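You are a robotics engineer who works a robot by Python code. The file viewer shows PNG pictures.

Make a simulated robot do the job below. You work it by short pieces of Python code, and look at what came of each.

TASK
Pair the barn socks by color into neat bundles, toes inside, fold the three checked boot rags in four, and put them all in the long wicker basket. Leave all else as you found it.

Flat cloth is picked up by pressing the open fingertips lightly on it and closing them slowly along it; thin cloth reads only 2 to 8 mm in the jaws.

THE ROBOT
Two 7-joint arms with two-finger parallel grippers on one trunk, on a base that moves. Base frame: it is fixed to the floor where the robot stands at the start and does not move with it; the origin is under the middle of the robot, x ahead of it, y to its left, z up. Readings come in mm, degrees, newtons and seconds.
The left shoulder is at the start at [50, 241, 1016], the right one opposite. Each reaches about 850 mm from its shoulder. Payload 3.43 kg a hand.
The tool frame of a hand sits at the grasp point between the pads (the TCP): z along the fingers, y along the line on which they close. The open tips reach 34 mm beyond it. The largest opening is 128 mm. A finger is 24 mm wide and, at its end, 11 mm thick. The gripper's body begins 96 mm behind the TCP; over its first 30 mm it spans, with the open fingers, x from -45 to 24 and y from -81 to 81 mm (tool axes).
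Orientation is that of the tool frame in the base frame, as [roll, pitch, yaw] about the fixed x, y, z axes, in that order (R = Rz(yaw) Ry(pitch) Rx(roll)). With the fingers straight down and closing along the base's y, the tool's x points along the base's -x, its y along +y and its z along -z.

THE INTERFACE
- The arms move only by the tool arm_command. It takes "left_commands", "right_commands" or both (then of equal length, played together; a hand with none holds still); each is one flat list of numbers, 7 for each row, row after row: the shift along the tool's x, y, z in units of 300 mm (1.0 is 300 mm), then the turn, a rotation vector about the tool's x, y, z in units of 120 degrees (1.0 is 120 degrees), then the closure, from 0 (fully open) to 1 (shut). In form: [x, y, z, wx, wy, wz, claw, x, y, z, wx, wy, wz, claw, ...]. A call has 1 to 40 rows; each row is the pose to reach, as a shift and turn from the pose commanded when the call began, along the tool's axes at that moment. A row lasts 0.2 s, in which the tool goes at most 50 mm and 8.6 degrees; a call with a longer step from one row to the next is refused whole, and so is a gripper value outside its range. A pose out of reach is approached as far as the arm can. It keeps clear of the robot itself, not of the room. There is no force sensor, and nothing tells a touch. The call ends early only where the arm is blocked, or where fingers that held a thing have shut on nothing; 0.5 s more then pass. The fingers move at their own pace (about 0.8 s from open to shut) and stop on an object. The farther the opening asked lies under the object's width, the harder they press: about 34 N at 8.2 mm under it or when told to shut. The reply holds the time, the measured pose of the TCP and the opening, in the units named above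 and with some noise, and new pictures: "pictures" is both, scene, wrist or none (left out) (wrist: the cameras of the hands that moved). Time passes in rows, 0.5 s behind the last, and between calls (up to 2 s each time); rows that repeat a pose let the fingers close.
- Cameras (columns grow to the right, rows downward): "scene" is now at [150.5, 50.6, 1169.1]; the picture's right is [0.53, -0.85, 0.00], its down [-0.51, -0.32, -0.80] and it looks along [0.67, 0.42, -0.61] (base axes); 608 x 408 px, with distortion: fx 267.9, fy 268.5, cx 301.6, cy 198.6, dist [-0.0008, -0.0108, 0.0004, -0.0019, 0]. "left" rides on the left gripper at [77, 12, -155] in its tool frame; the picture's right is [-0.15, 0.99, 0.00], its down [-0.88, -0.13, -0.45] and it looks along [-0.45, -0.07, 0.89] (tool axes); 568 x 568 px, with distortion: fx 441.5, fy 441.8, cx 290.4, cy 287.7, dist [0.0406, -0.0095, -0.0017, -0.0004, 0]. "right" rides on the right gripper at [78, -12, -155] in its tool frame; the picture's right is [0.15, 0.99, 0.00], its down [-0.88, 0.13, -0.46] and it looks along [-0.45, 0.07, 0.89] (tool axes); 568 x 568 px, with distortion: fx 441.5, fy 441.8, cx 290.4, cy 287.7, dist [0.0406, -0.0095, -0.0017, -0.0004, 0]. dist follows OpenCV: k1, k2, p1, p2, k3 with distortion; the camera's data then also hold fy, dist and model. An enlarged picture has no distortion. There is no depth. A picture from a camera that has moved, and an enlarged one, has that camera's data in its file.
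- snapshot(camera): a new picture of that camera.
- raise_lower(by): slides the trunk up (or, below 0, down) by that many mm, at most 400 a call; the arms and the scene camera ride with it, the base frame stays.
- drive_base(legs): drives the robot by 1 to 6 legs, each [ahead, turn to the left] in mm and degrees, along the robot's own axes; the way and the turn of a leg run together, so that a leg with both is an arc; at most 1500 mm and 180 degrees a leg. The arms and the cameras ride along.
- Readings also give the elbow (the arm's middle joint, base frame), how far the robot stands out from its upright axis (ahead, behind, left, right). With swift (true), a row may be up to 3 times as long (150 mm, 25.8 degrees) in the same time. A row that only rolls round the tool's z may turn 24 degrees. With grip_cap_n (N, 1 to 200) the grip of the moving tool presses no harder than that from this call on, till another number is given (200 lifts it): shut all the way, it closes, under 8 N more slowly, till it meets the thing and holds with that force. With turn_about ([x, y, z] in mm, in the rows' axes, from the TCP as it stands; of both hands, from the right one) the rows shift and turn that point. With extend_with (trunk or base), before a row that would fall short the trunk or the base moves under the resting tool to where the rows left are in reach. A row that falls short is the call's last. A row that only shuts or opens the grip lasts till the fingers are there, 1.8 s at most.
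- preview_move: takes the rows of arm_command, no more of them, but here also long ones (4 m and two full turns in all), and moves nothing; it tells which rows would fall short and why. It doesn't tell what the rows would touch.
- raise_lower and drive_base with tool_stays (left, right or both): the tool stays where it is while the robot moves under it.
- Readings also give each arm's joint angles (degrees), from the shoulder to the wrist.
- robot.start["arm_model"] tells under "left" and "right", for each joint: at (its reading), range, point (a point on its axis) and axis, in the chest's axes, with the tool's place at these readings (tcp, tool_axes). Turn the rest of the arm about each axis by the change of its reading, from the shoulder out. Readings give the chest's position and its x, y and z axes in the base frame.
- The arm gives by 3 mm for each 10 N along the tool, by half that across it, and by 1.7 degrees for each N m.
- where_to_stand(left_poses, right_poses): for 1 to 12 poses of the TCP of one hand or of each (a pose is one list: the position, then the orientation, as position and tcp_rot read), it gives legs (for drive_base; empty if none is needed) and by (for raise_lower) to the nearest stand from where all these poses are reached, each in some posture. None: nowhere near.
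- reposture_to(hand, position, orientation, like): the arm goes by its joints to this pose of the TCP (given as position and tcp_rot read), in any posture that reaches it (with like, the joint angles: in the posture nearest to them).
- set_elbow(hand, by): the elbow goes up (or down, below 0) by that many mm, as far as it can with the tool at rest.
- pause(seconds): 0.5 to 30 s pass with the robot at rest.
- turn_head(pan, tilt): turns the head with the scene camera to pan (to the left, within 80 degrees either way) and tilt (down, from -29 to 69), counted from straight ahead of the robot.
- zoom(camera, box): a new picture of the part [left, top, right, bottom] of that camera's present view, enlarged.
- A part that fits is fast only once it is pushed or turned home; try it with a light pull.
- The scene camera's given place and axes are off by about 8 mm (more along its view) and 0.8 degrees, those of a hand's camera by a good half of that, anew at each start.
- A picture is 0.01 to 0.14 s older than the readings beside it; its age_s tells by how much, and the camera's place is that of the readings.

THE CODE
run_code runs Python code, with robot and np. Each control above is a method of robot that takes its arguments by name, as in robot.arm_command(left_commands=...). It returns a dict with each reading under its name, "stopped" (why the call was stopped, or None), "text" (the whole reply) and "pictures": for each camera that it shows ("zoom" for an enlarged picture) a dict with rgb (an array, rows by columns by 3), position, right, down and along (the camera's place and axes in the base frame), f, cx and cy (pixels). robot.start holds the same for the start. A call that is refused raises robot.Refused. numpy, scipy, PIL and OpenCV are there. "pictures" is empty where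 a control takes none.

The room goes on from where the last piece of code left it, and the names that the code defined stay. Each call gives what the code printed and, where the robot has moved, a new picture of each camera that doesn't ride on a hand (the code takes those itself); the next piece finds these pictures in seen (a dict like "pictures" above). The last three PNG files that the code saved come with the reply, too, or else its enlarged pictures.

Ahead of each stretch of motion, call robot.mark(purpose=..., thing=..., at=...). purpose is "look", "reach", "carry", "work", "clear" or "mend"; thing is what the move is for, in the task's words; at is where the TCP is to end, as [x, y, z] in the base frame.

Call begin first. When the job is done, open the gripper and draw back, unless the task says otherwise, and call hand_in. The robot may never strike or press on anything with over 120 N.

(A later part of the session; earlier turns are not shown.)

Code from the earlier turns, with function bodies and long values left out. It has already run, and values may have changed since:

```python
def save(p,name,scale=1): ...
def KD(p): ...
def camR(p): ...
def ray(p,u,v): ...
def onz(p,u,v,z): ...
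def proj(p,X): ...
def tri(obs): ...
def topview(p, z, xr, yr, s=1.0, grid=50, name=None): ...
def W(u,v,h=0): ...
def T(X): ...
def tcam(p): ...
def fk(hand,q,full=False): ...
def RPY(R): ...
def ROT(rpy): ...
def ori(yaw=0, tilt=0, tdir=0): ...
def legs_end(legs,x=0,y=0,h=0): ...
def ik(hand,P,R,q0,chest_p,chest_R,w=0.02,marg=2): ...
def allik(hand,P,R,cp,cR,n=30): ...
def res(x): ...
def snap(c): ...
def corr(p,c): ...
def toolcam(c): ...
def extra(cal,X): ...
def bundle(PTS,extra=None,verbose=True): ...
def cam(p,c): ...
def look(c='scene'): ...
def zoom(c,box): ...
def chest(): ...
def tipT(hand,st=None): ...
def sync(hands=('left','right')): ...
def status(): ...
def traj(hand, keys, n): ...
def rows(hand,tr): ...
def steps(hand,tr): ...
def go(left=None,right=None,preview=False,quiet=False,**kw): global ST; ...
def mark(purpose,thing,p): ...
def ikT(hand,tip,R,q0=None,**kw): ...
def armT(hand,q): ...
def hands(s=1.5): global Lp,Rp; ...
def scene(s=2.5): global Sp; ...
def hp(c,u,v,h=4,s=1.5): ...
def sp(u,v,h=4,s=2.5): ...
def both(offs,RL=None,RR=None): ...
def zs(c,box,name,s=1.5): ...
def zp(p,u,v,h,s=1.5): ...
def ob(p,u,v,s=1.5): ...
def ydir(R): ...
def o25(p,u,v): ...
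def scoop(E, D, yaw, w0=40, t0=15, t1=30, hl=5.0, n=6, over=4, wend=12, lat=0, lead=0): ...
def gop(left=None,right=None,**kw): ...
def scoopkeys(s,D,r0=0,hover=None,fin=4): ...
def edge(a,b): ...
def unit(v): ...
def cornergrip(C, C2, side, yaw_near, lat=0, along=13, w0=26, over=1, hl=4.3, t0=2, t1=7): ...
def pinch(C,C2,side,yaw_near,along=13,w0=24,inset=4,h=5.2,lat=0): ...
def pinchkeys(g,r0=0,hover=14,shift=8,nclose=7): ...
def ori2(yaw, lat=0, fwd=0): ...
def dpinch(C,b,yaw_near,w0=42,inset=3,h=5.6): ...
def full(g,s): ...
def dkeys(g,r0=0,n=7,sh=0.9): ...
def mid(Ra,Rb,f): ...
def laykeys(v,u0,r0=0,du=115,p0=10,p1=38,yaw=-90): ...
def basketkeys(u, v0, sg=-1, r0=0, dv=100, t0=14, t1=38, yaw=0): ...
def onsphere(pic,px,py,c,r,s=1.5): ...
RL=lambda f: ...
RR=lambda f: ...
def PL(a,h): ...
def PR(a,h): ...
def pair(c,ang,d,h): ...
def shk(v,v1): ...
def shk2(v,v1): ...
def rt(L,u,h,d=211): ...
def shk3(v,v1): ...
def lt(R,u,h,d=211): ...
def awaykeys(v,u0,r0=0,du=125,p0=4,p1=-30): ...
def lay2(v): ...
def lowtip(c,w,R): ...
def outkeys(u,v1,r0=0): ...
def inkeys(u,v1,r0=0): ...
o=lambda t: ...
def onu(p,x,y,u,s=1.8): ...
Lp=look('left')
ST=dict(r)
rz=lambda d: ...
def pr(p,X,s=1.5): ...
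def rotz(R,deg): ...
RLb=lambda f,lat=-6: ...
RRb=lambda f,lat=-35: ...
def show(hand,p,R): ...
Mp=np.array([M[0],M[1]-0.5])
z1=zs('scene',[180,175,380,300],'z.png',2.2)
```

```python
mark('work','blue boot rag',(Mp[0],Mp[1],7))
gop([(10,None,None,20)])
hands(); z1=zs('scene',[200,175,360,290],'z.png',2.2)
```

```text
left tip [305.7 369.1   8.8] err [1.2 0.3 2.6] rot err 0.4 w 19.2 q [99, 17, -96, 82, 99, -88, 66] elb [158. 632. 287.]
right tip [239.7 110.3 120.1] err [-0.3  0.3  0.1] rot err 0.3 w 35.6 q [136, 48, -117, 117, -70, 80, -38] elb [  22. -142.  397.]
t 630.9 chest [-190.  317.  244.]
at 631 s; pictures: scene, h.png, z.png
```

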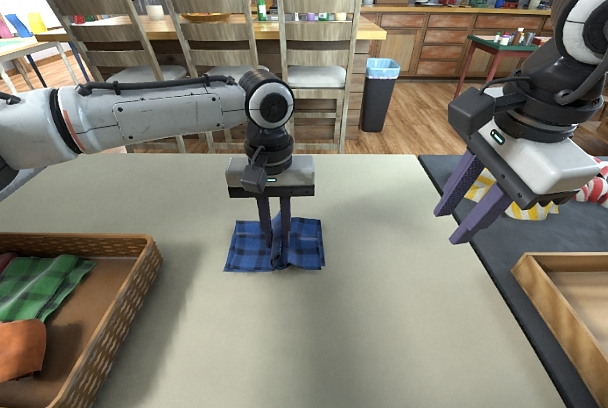

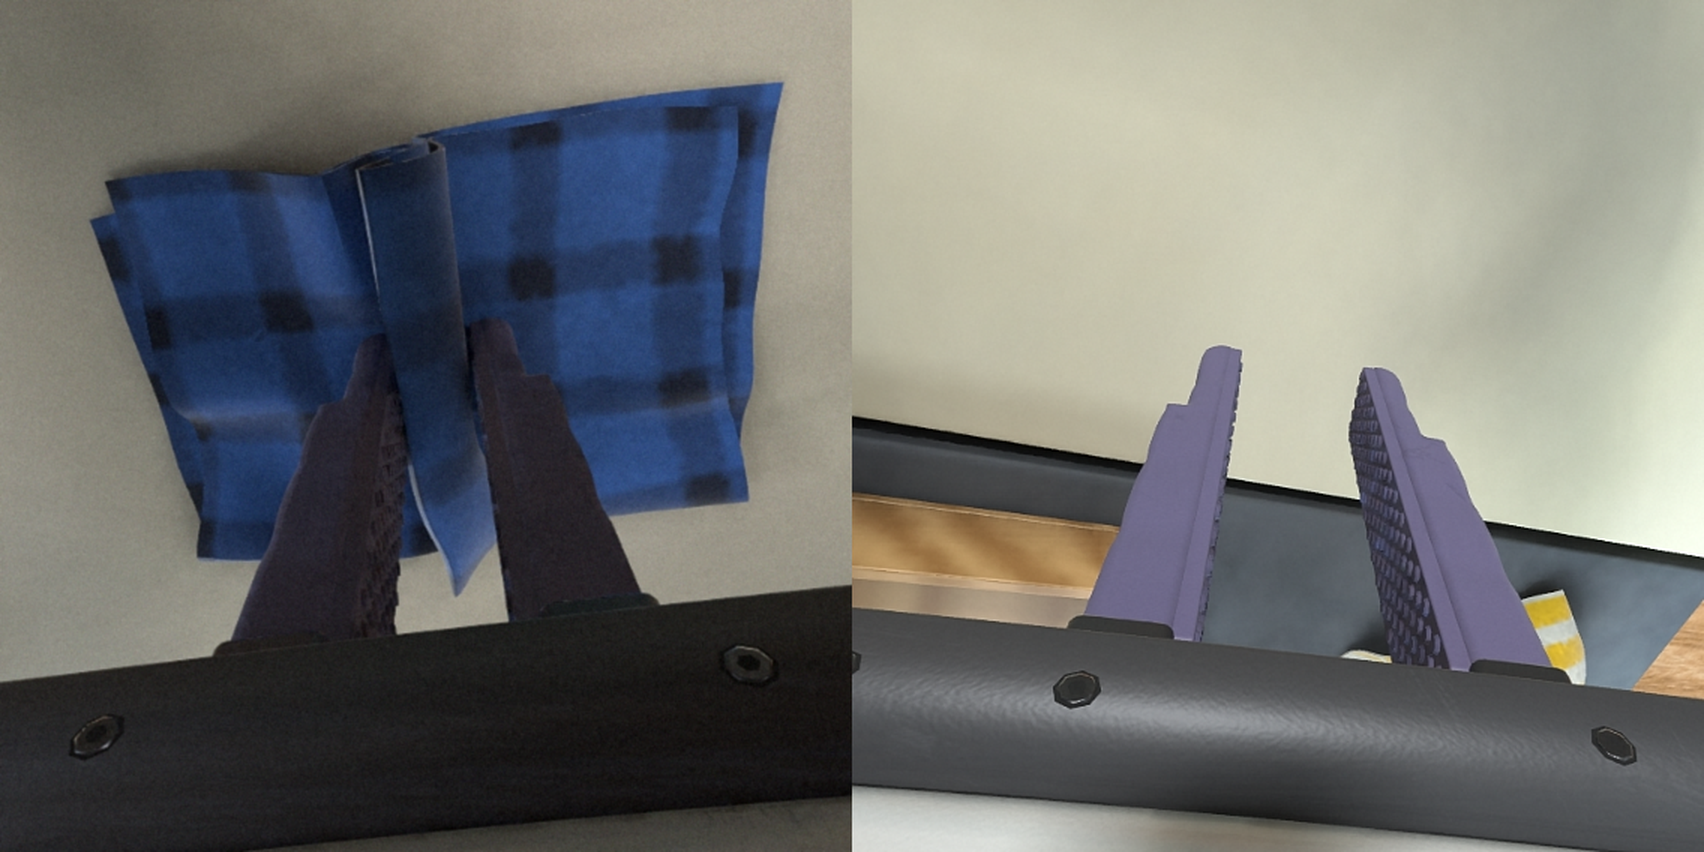

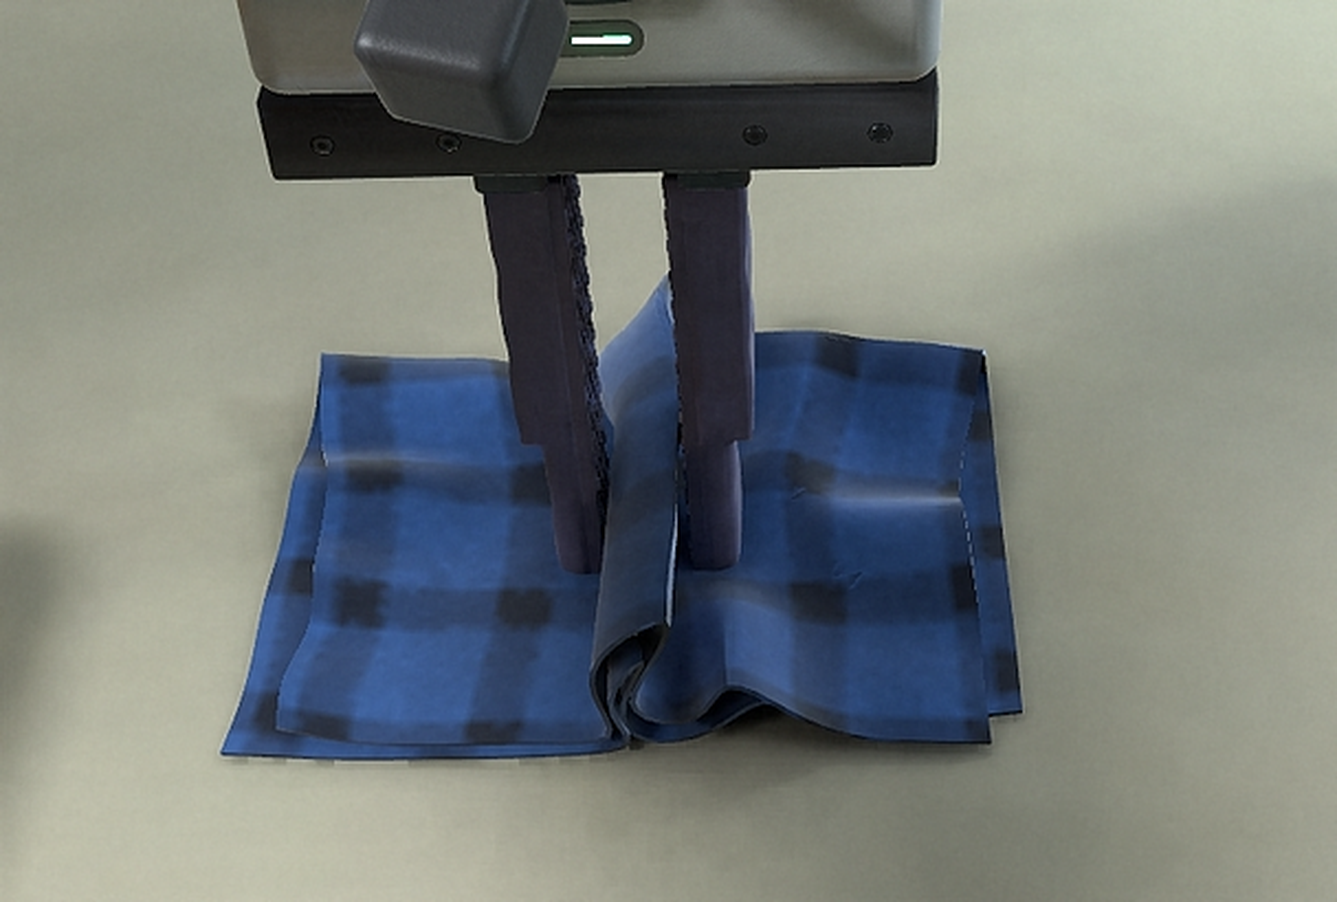

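```python
z2=zs('scene',[260,240,305,275],'z2.png',2); z5=zs('left',[200,70,330,200],'z5.png',1.4)
print([zp(z1,*p,2.2) for p in [(1022,713,7),(990,742,9),(985,350,14),(322,354,14),(221,753,7),(277,729,10)]])
print('crest near',tri([ob(Lp,357,169),ob(z1,668,625,2.2)]),'far',tri([ob(Lp,458,597),ob(z1,668,272,2.2)]),'bulge',tri([ob(Lp,444,147),ob(z1,590,680,2.2)]))
```

```text
[array([253.6, 281.7,   7. ]), array([244.4, 289.3,   9. ]), array([362.2, 285.2,  14. ]), array([359.8, 457.2,  14. ]), array([242. , 457.1,   7. ]), array([246.2, 445.2,  10. ])]
crest near (array([248.4, 358.2,  43.2]), [0.2, 0.2]) far (array([371.9, 367.5,  31.8]), [0.3, 0.3]) bulge (array([247.6, 376. ,  25.8]), [0.4, 0.4])
at 631 s; pictures: z2.png, z5.png
```

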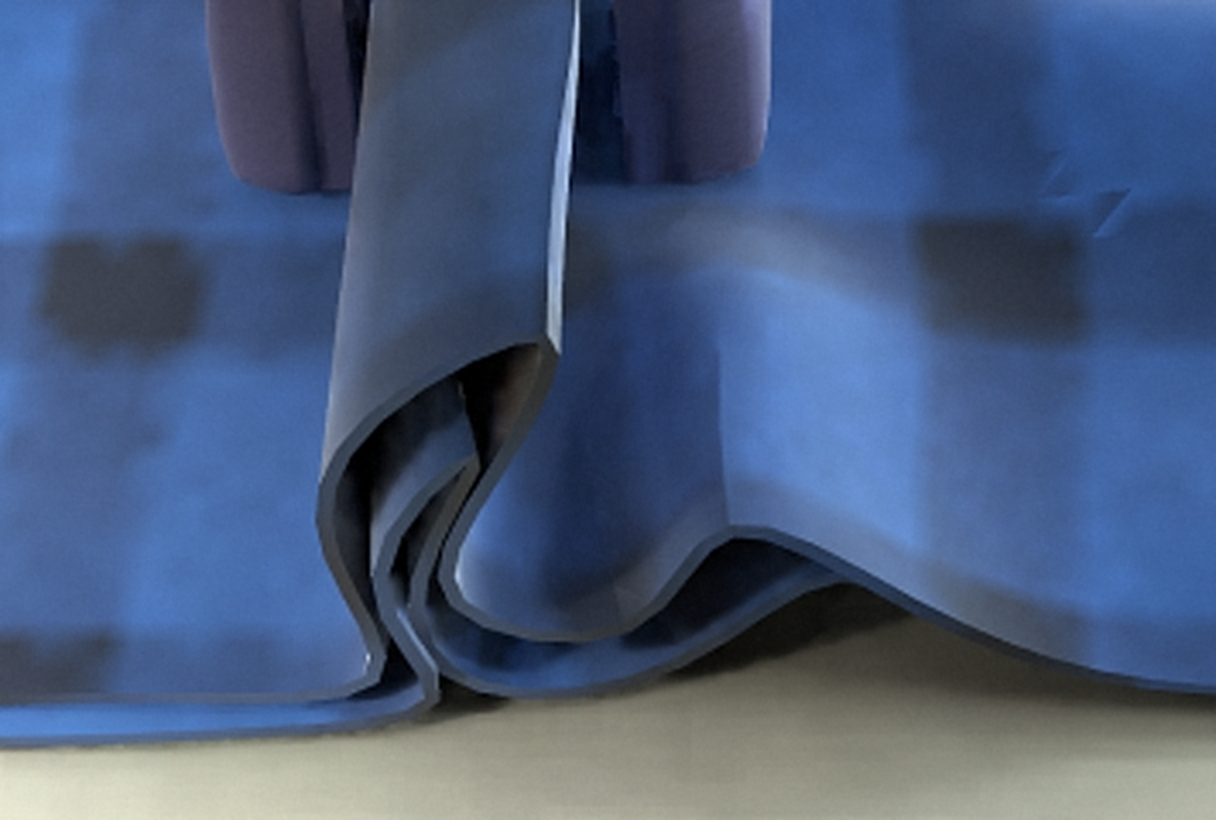

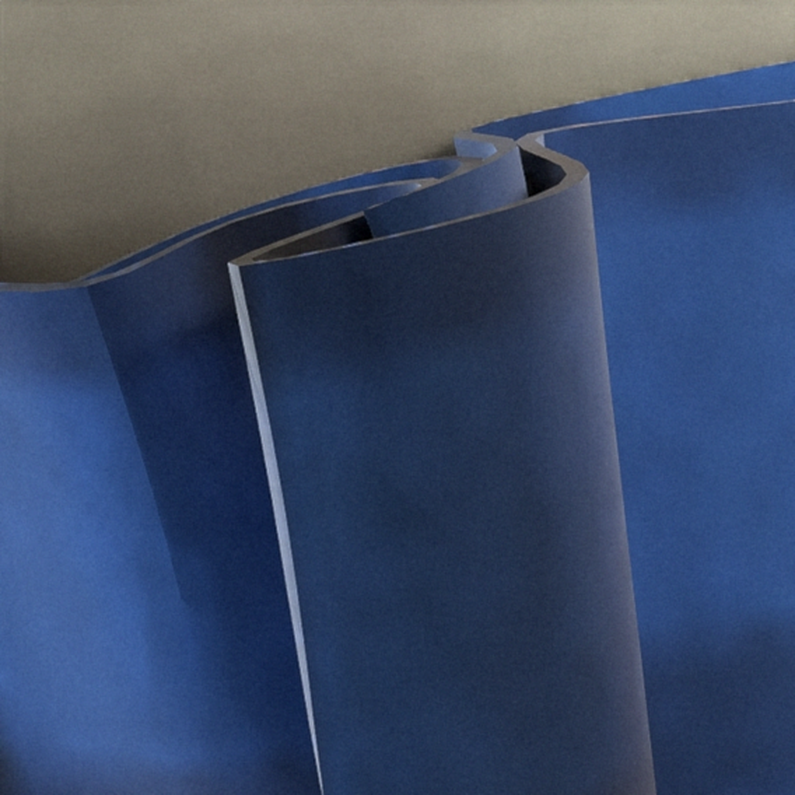

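```python
gop([(1,(*Mp,9),None,16),(2,(*Mp,12),None,12),(3,(*Mp,14),None,0),(5,None,None,0)],quiet=True); print(ST['left_width'])
if ST['left_width']>2.7:
    mark('carry','blue boot rag',(265,430,150))
    gop([(3,(302,371,55),None,0),(6,(292,385,115),None,0),(9,(265,430,150),ori(0,2,-90),0)])
hands(); z1=zs('scene',[130,100,350,290],'z.png',2.2)
```

```text
3.4
left tip [265.5 430.1 149.8] err [ 0.5  0.1 -0.2] rot err 0.4 w 3.4 q [111, 29, -86, 90, 110, -102, 64] elb [120. 691. 345.]
right tip [240.1 110.1 119.8] err [ 0.1  0.1 -0.2] rot err 0.2 w 35.6 q [136, 48, -117, 117, -70, 80, -38] elb [  22. -142.  397.]
t 634.3 chest [-190.  316.  244.]
at 635 s; pictures: scene, h.png, z.png
```

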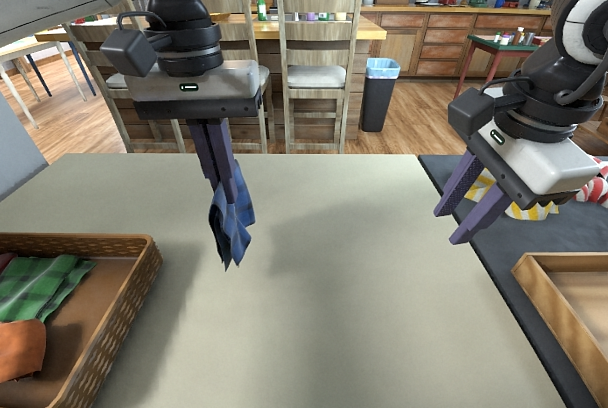

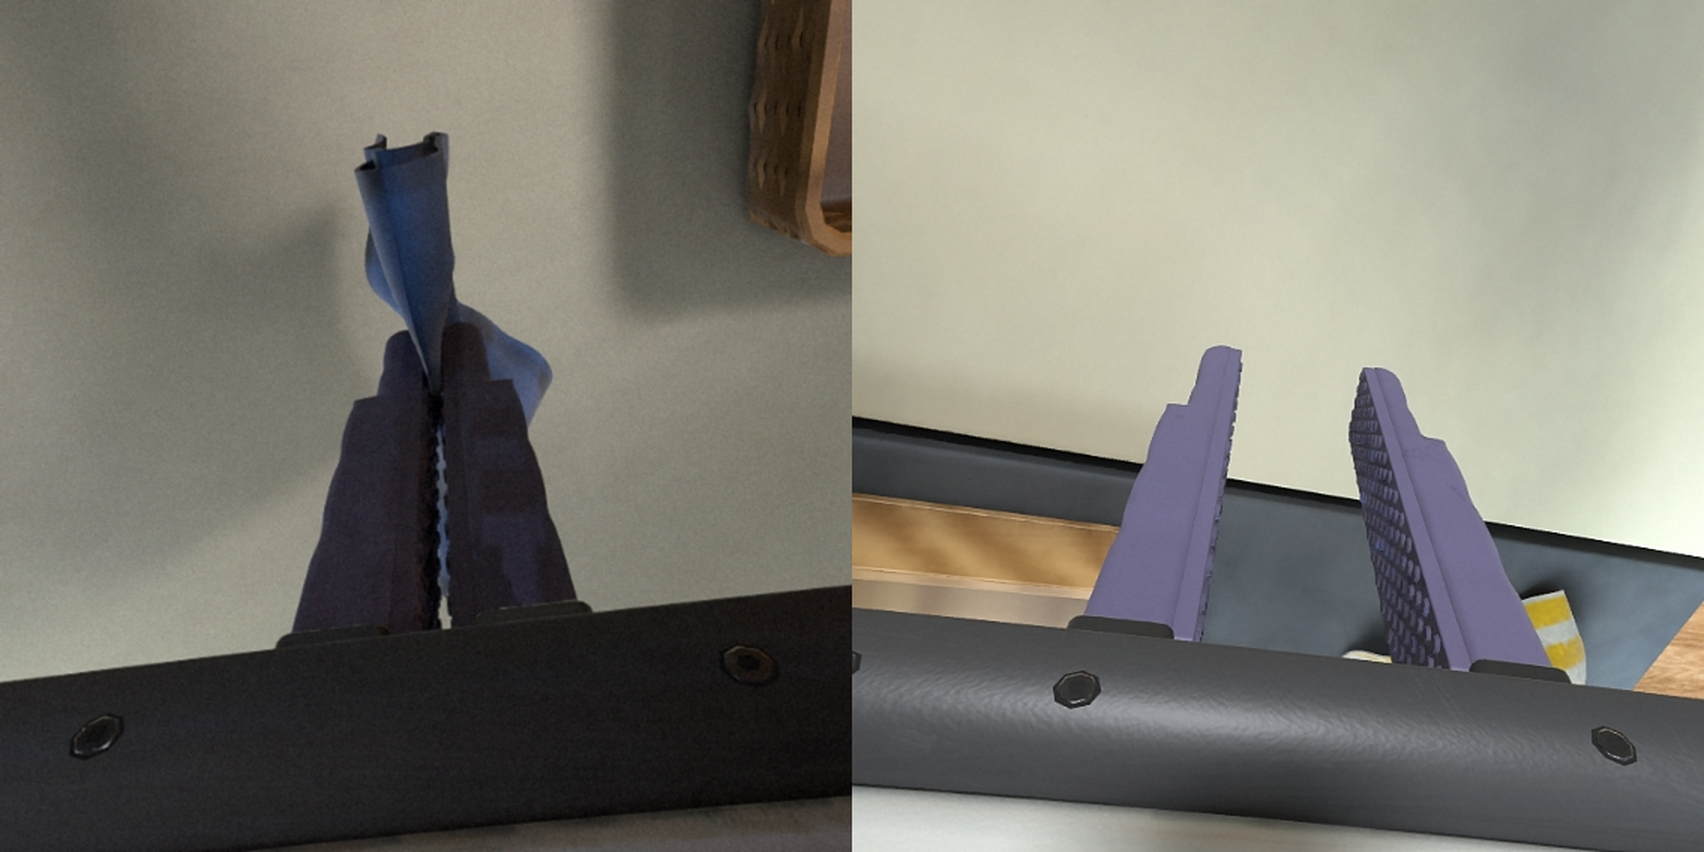

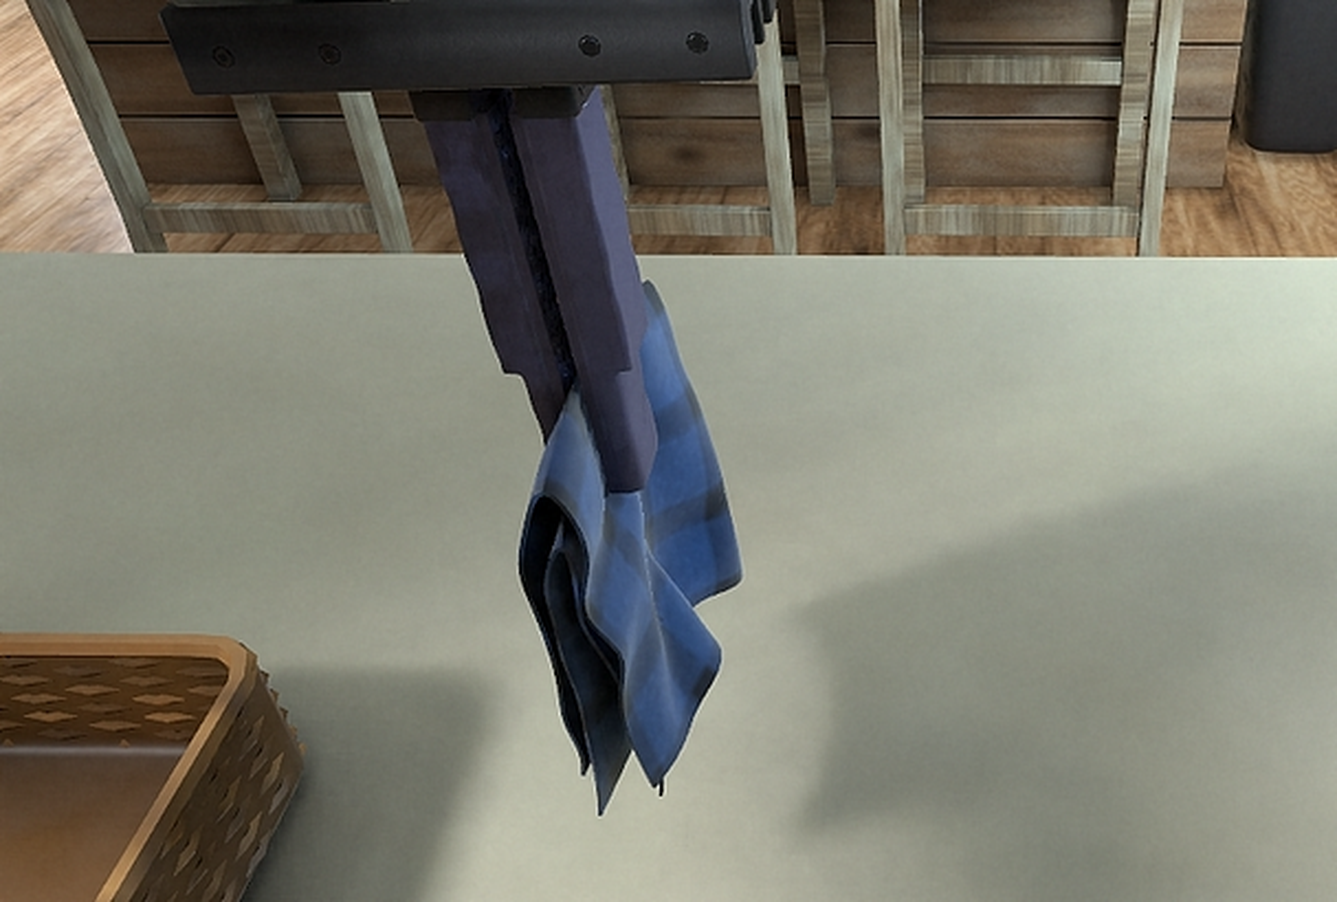

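```python
z5=zs('left',[200,60,400,300],'z5.png',1.6)
zb=zs('scene',[0,215,190,405],'zb.png',2.2)
print('crest near',tri([ob(Lp,372,168),ob(z1,545,496,2.2)]))
print('cornerL',tri([ob(Lp,441,133),ob(z1,584,774,2.2)]),'cornerR',tri([ob(Lp,381,135),ob(z1,658,787,2.2)]))
for u in (300,315,330): print('far',onu(z1,648,282,u,2.2),onu(z1,741,580,u,2.2))
```

```text
crest near (array([208.3, 425.8, 186.5]), [0.1, 0.1])
cornerL (array([209.9, 437.7,  72.4]), [0.7, 0.7]) cornerR (array([208.1, 415.7,  68. ]), [0.1, 0.1])
far [300.  417.3 193.1] [300.  403.2  67.3]
far [315.  421.7 184. ] [315.  407.   52.5]
far [330.  426.1 175. ] [330.  410.8  37.8]
at 635 s; pictures: z5.png, zb.png
```

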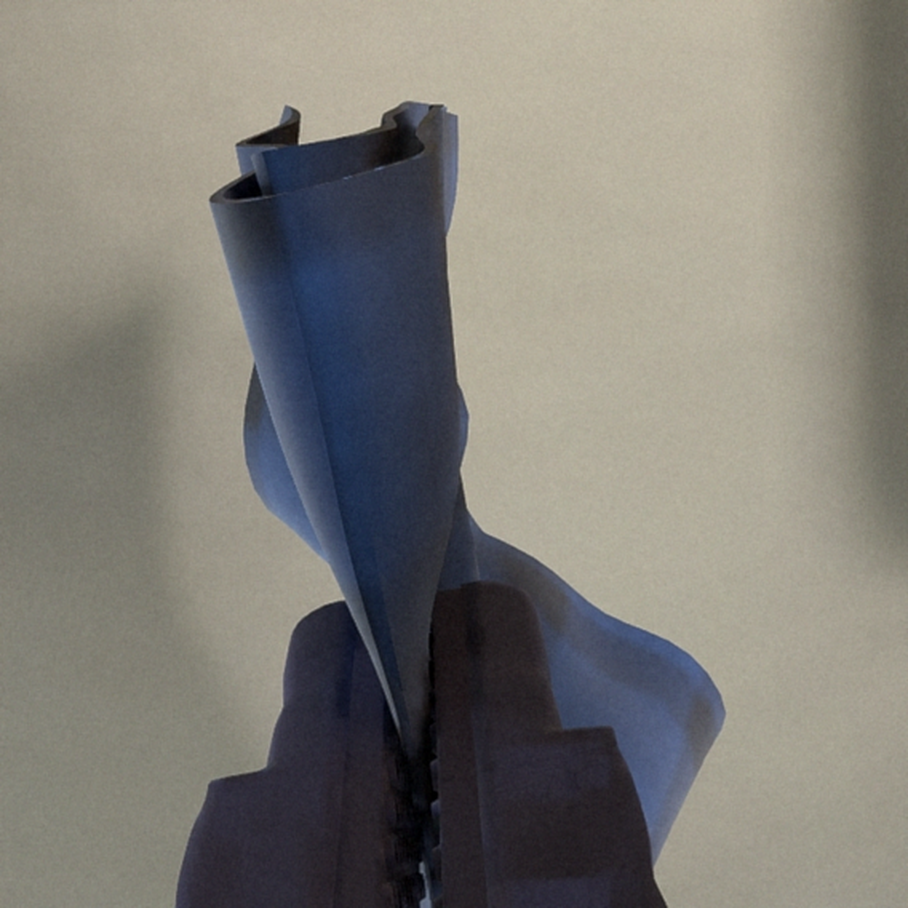

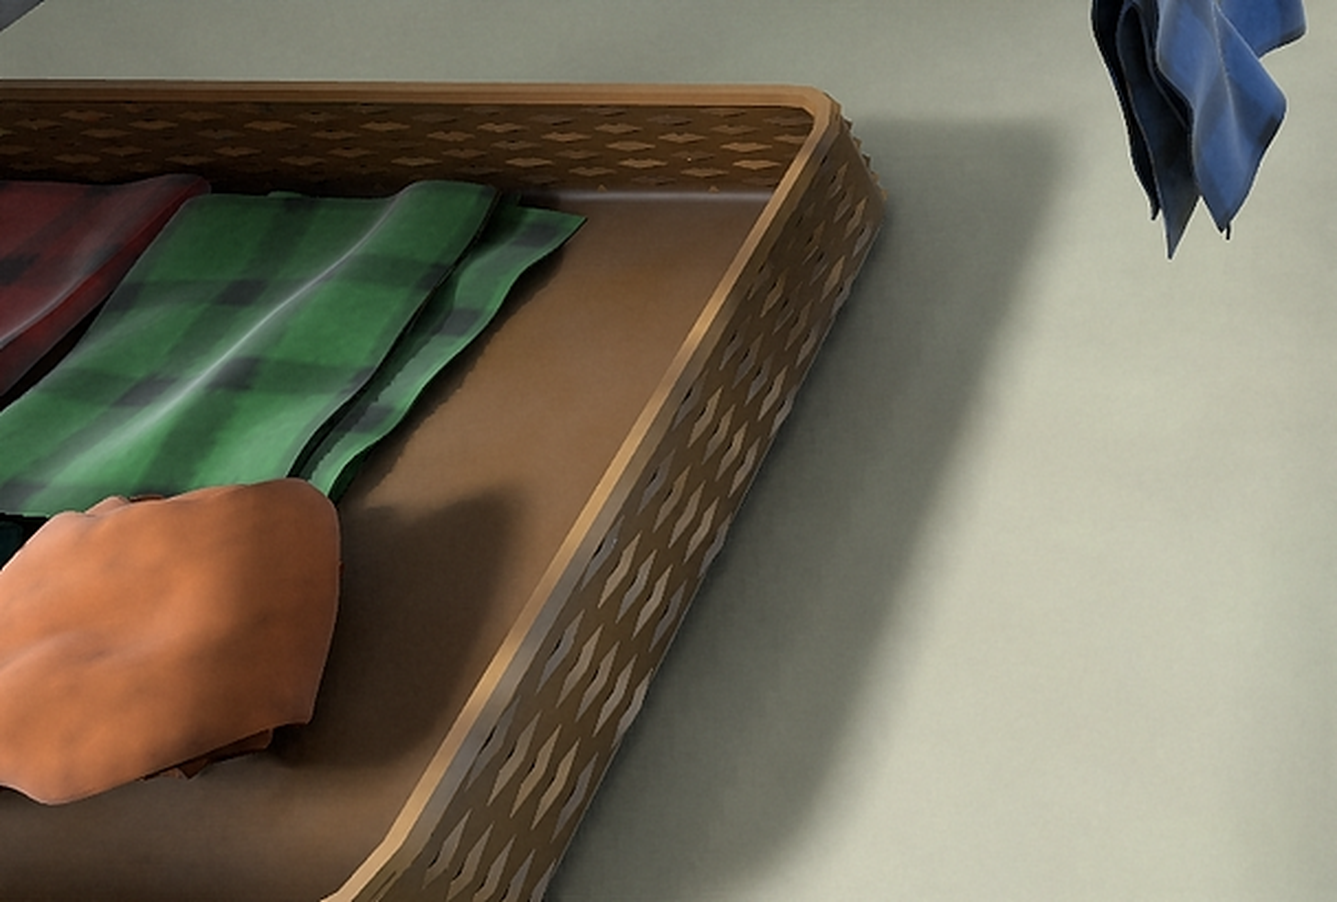

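```python
print('rim in',[zp(zb,*p,63,2.2) for p in [(808,118),(640,410),(400,810),(400,102)]],'rim out',[zp(zb,*p,60,2.2) for p in [(838,112),(665,410),(425,810)]])
print('floor back',[zp(zb,*p,10,2.2) for p in [(540,195),(770,195)]],'green',[zp(zb,*p,12,2.2) for p in [(587,217),(470,340),(345,490)]],[zp(zb,*p,18,2.2) for p in [(497,188),(290,475)]])
print('table/out wall',[zp(zb,*p,6,2.2) for p in [(885,205),(700,590)]])
print(hp('left',812,30,65),hp('left',822,200,65),hp('left',838,30,65))
o=lambda t: ori(0,t,-90)
K=[(3,(220,500,143),o(6),0),(5,(203,555,132),o(11),0),(7,(202,598,112),o(18),0),(9,(202,628,82),o(27),0),(11,(202,652,50),o(35),0),(13,(202,668,31),o(41),0),(14,(202,674,27),o(43),0)]
go(K,preview=True);
```

```text
rim in [array([260.1, 576.9,  63. ]), array([148.7, 574.5,  63. ]), array([ 52. , 574.7,  63. ]), array([267. , 729.6,  63. ])] rim out [array([265.7, 569.6,  60. ]), array([150.3, 569.6,  60. ]), array([ 52.8, 571.3,  60. ])]
floor back [array([266.7, 705.3,  10. ]), array([267.2, 614.9,  10. ])] green [array([254.8, 678.6,  12. ]), array([202.2, 688.2,  12. ]), array([149.2, 692.3,  12. ])] [array([263.7, 716. ,  18. ]), array([151. , 707.4,  18. ])]
table/out wall [array([265.7, 570.4,   6. ]), array([122.5, 567.9,   6. ])]
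[198.3 562.3  65. ] [253.2 572.6  65. ] [199.6 570.5  65. ]
{'left': (32.9, 4.5)}
every row is in reach
at 635 s; pictures: scene
```

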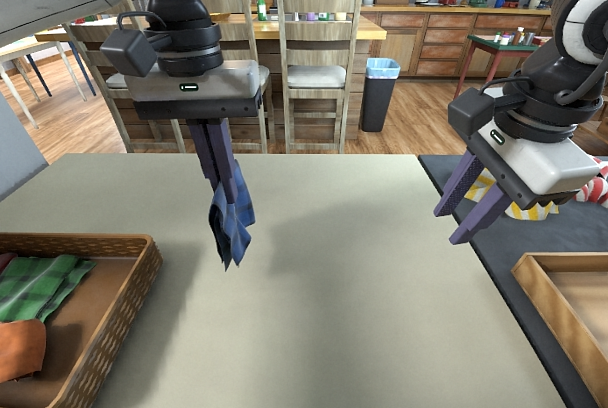

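```python
mark('carry','blue boot rag',(202,674,27))
K=[(3,(220,500,143),o(6),0),(5,(203,555,132),o(11),0),(7,(202,598,112),o(18),0),(9,(202,628,82),o(27),0),(11,(202,652,50),o(35),0),(13,(202,668,31),o(41),0),(14,(202,674,27),o(43),0)]
gop(K)
Lp=look('left'); save(Lp,'h.png',1.8); zb=zs('scene',[0,215,190,405],'zb.png',2.2)
```

```text
left tip [202.4 674.3  26.2] err [ 0.4  0.3 -0.8] rot err 0.6 w 3.4 q [84, 86, -87, 91, 132, -84, 2] elb [-100.  866.  240.]
right tip [240.1 110.2 119.9] err [ 0.1  0.2 -0.1] rot err 0.2 w 35.6 q [136, 48, -117, 117, -70, 80, -38] elb [  22. -142.  397.]
t 638.6 chest [-190.  316.  244.]
at 639 s; pictures: scene, h.png, zb.png
```

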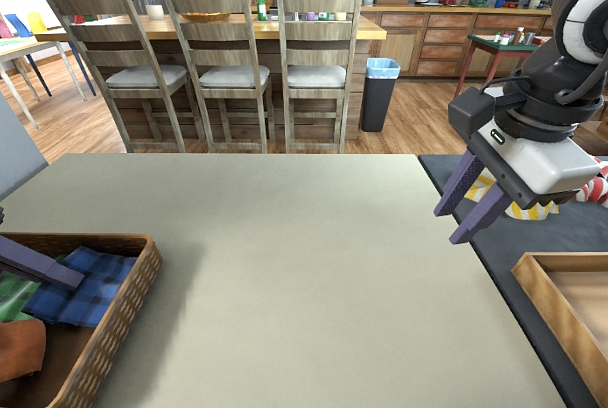

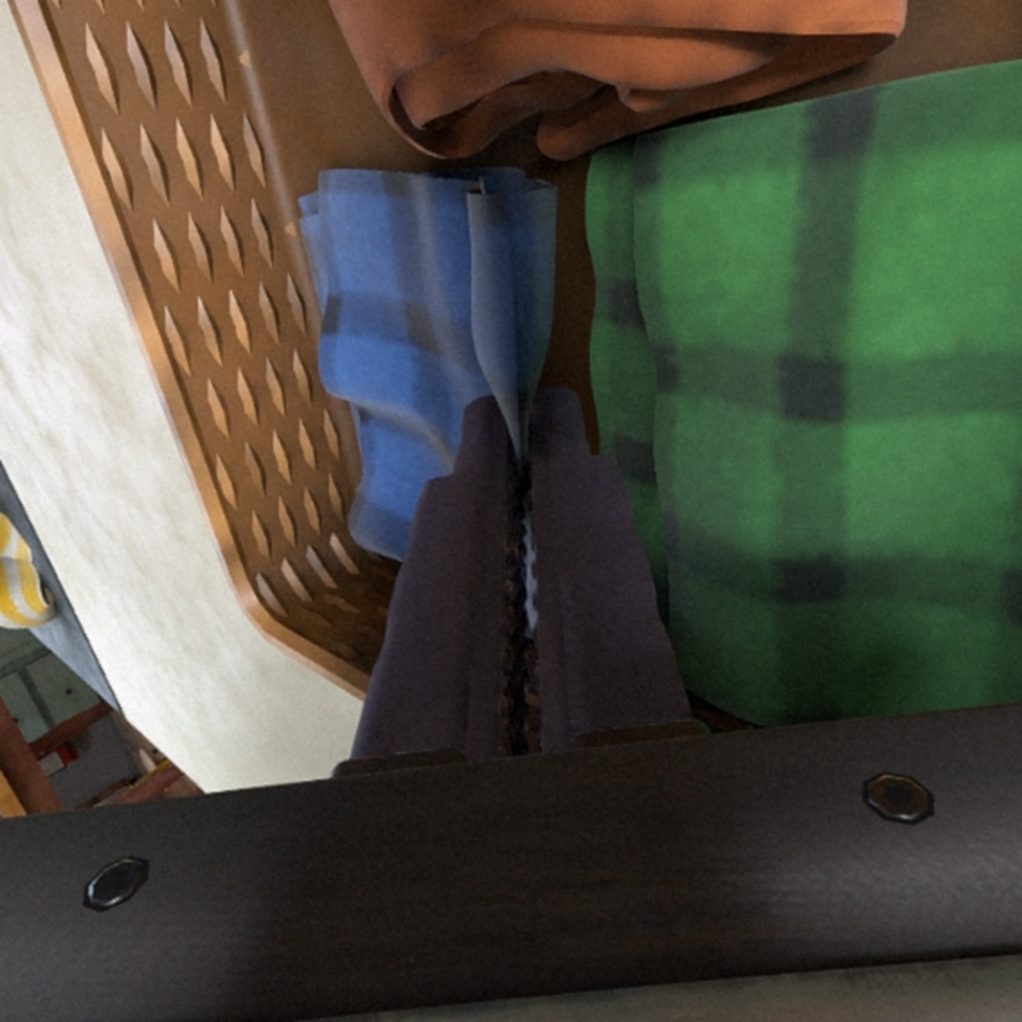

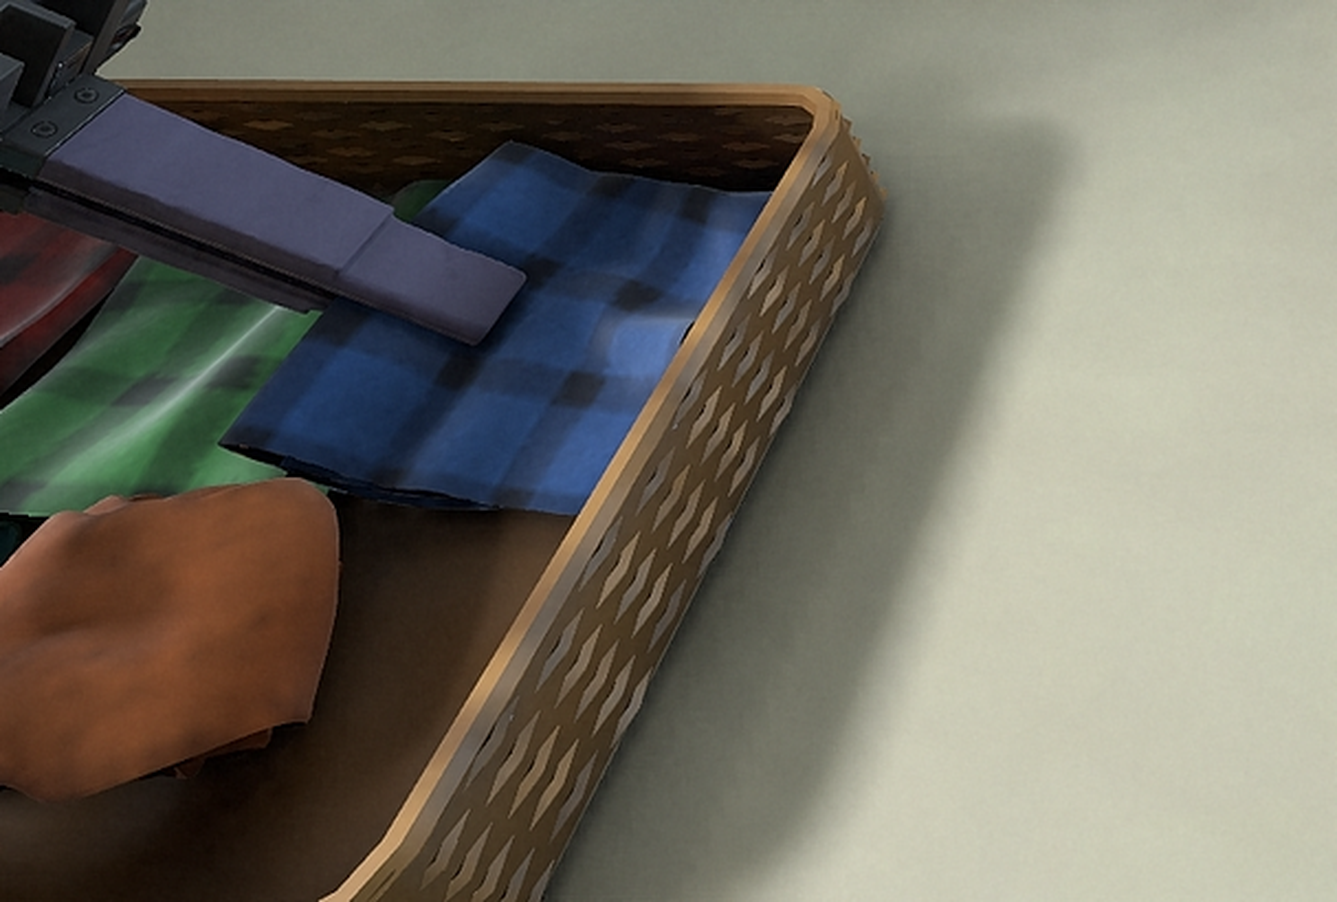

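```python
z5=zs('left',[120,70,360,330],'z5.png',1.8)
print([zp(Lp,*p,1.8) for p in [(320,172,20),(298,198,16),(302,218,14),(352,520,18),(325,380,24)]])
print('crest',tri([ob(Lp,468,194,1.8),ob(zb,219,443,2.2)]))
```

```text
[array([141.2, 605.3,  20. ]), array([147.6, 585.4,  16. ]), array([153.3, 581.6,  14. ]), array([255.4, 569.7,  18. ]), array([198.7, 586.9,  24. ])]
crest (array([143. , 697.3,  54.6]), [0.8, 0.8])
at 639 s; pictures: z5.png
```

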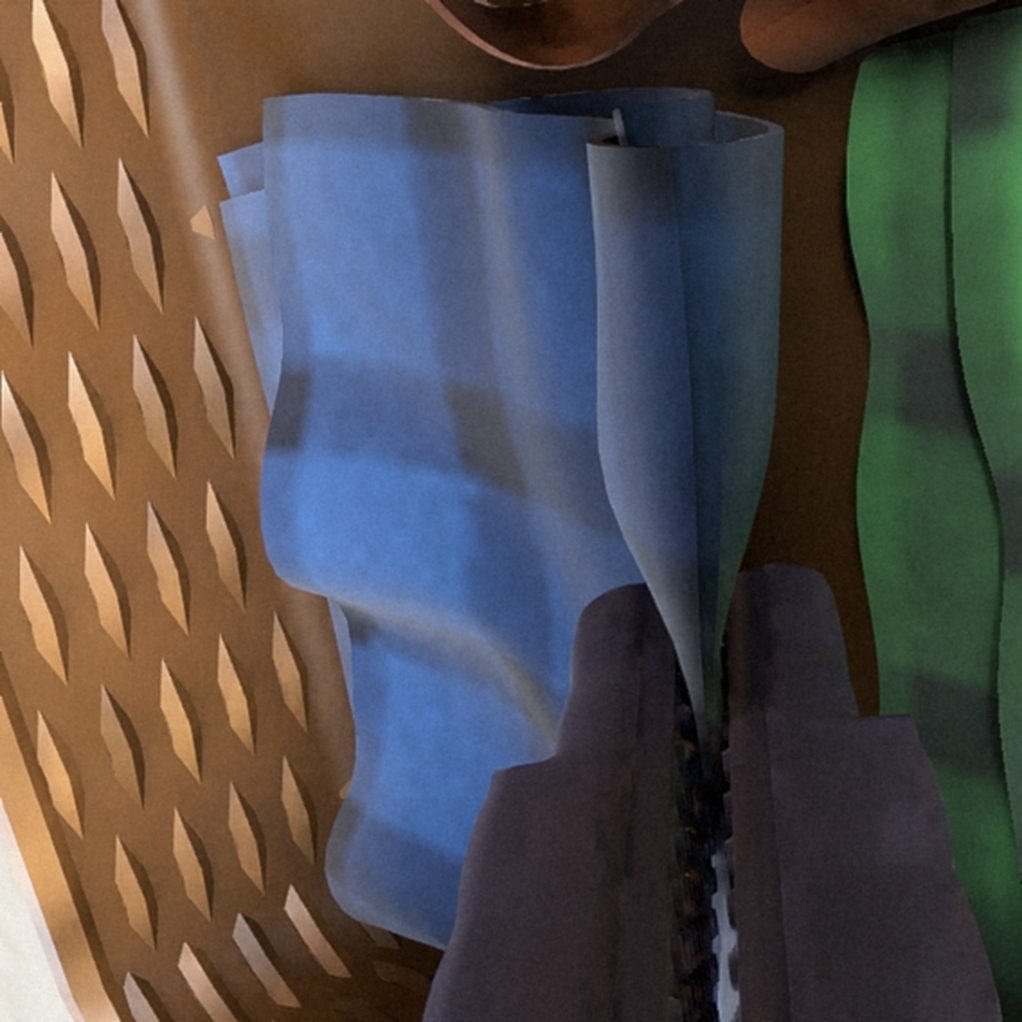

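```python
mark('clear','blue boot rag',(202,715,125))
K=[(2,(202,680,27),None,0),(4,(202,685,34),None,22),(6,(202,708,44),o(42),24),(8,(202,724,62),o(36),26),(12,(202,712,125),o(14),34)]
gop(K)
Lp=look('left'); save(Lp,'h.png',1.8); zb=zs('scene',[0,215,190,405],'zb.png',2.2)
```

```text
left tip [202.2 713.2 124.8] err [ 0.2  1.2 -0.2] rot err 0.4 w 32.4 q [102, 78, -78, 98, 110, -107, 26] elb [-63. 858. 267.]
right tip [239.9 110.3 119.7] err [-0.1  0.3 -0.3] rot err 0.2 w 35.6 q [136, 48, -118, 117, -71, 80, -38] elb [  23. -142.  398.]
t 641.7 chest [-190.  317.  246.]
at 642 s; pictures: scene, h.png, zb.png
```

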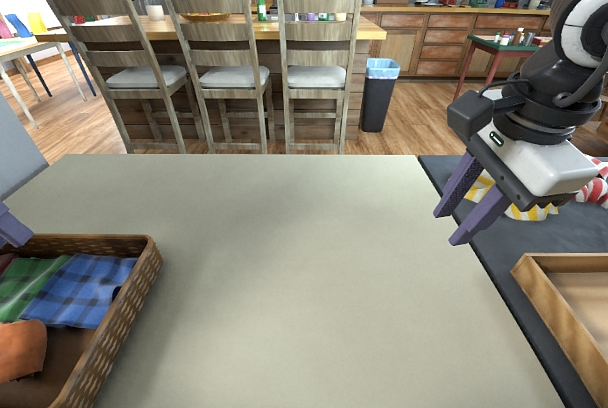

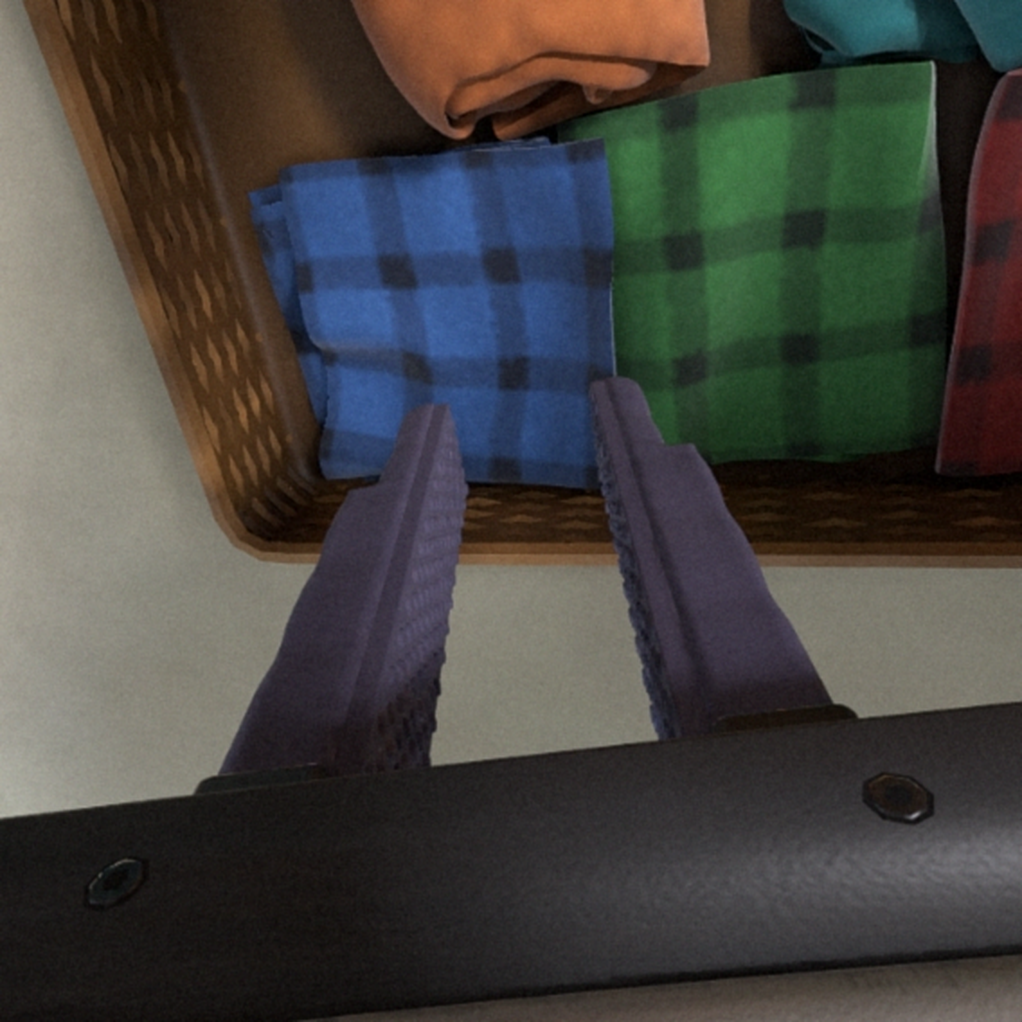

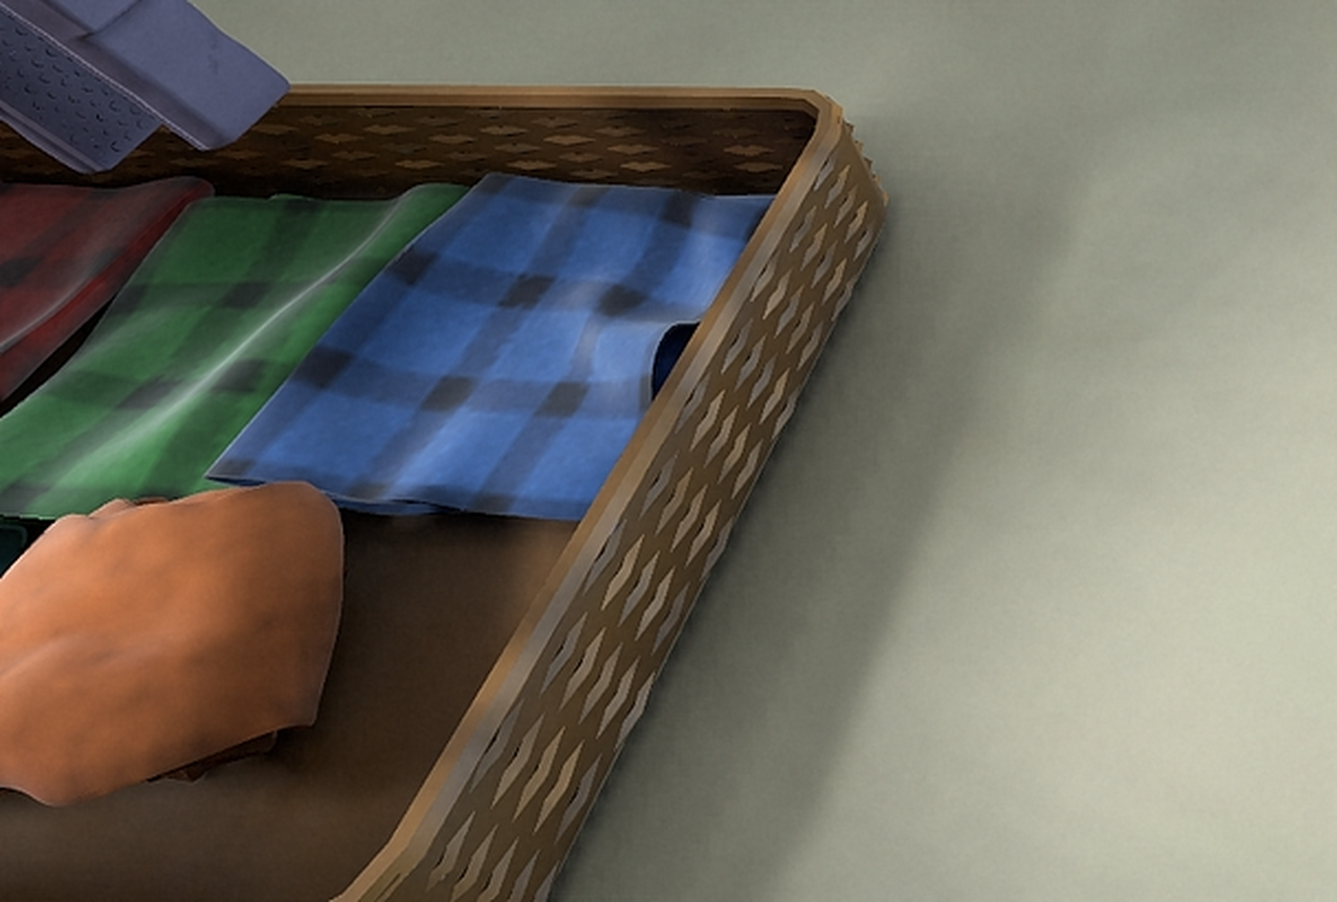

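```python
z5=zs('left',[120,55,360,295],'z5.png',1.8); z6=zs('left',[130,75,210,155],'z6.png',1.4); z2=zs('scene',[10,240,150,340],'z2.png',2.2)
print('crest near',tri([ob(Lp,603,139,1.8),ob(zb,206,476,2.2)]),'crest far',tri([ob(Lp,596,490,1.8),ob(zb,490,173,2.2)]),'arch',tri([ob(Lp,312,338,1.8),ob(zb,668,328,2.2)]))
print([zp(Lp,*p,1.8) for p in [(281,168,20),(248,193,14),(322,477,18)]])
```

```text
crest near (array([145.4, 722.2,  30. ]), [0.1, 0.1]) crest far (array([260.9, 709.3,  33.2]), [0.9, 0.9]) arch (array([197.2, 608.1,  30.6]), [0.5, 0.5])
[array([140.9, 607.6,  20. ]), array([147.7, 588.4,  14. ]), array([260.4, 587.4,  18. ])]
at 642 s; pictures: z5.png, z6.png, z2.png
```

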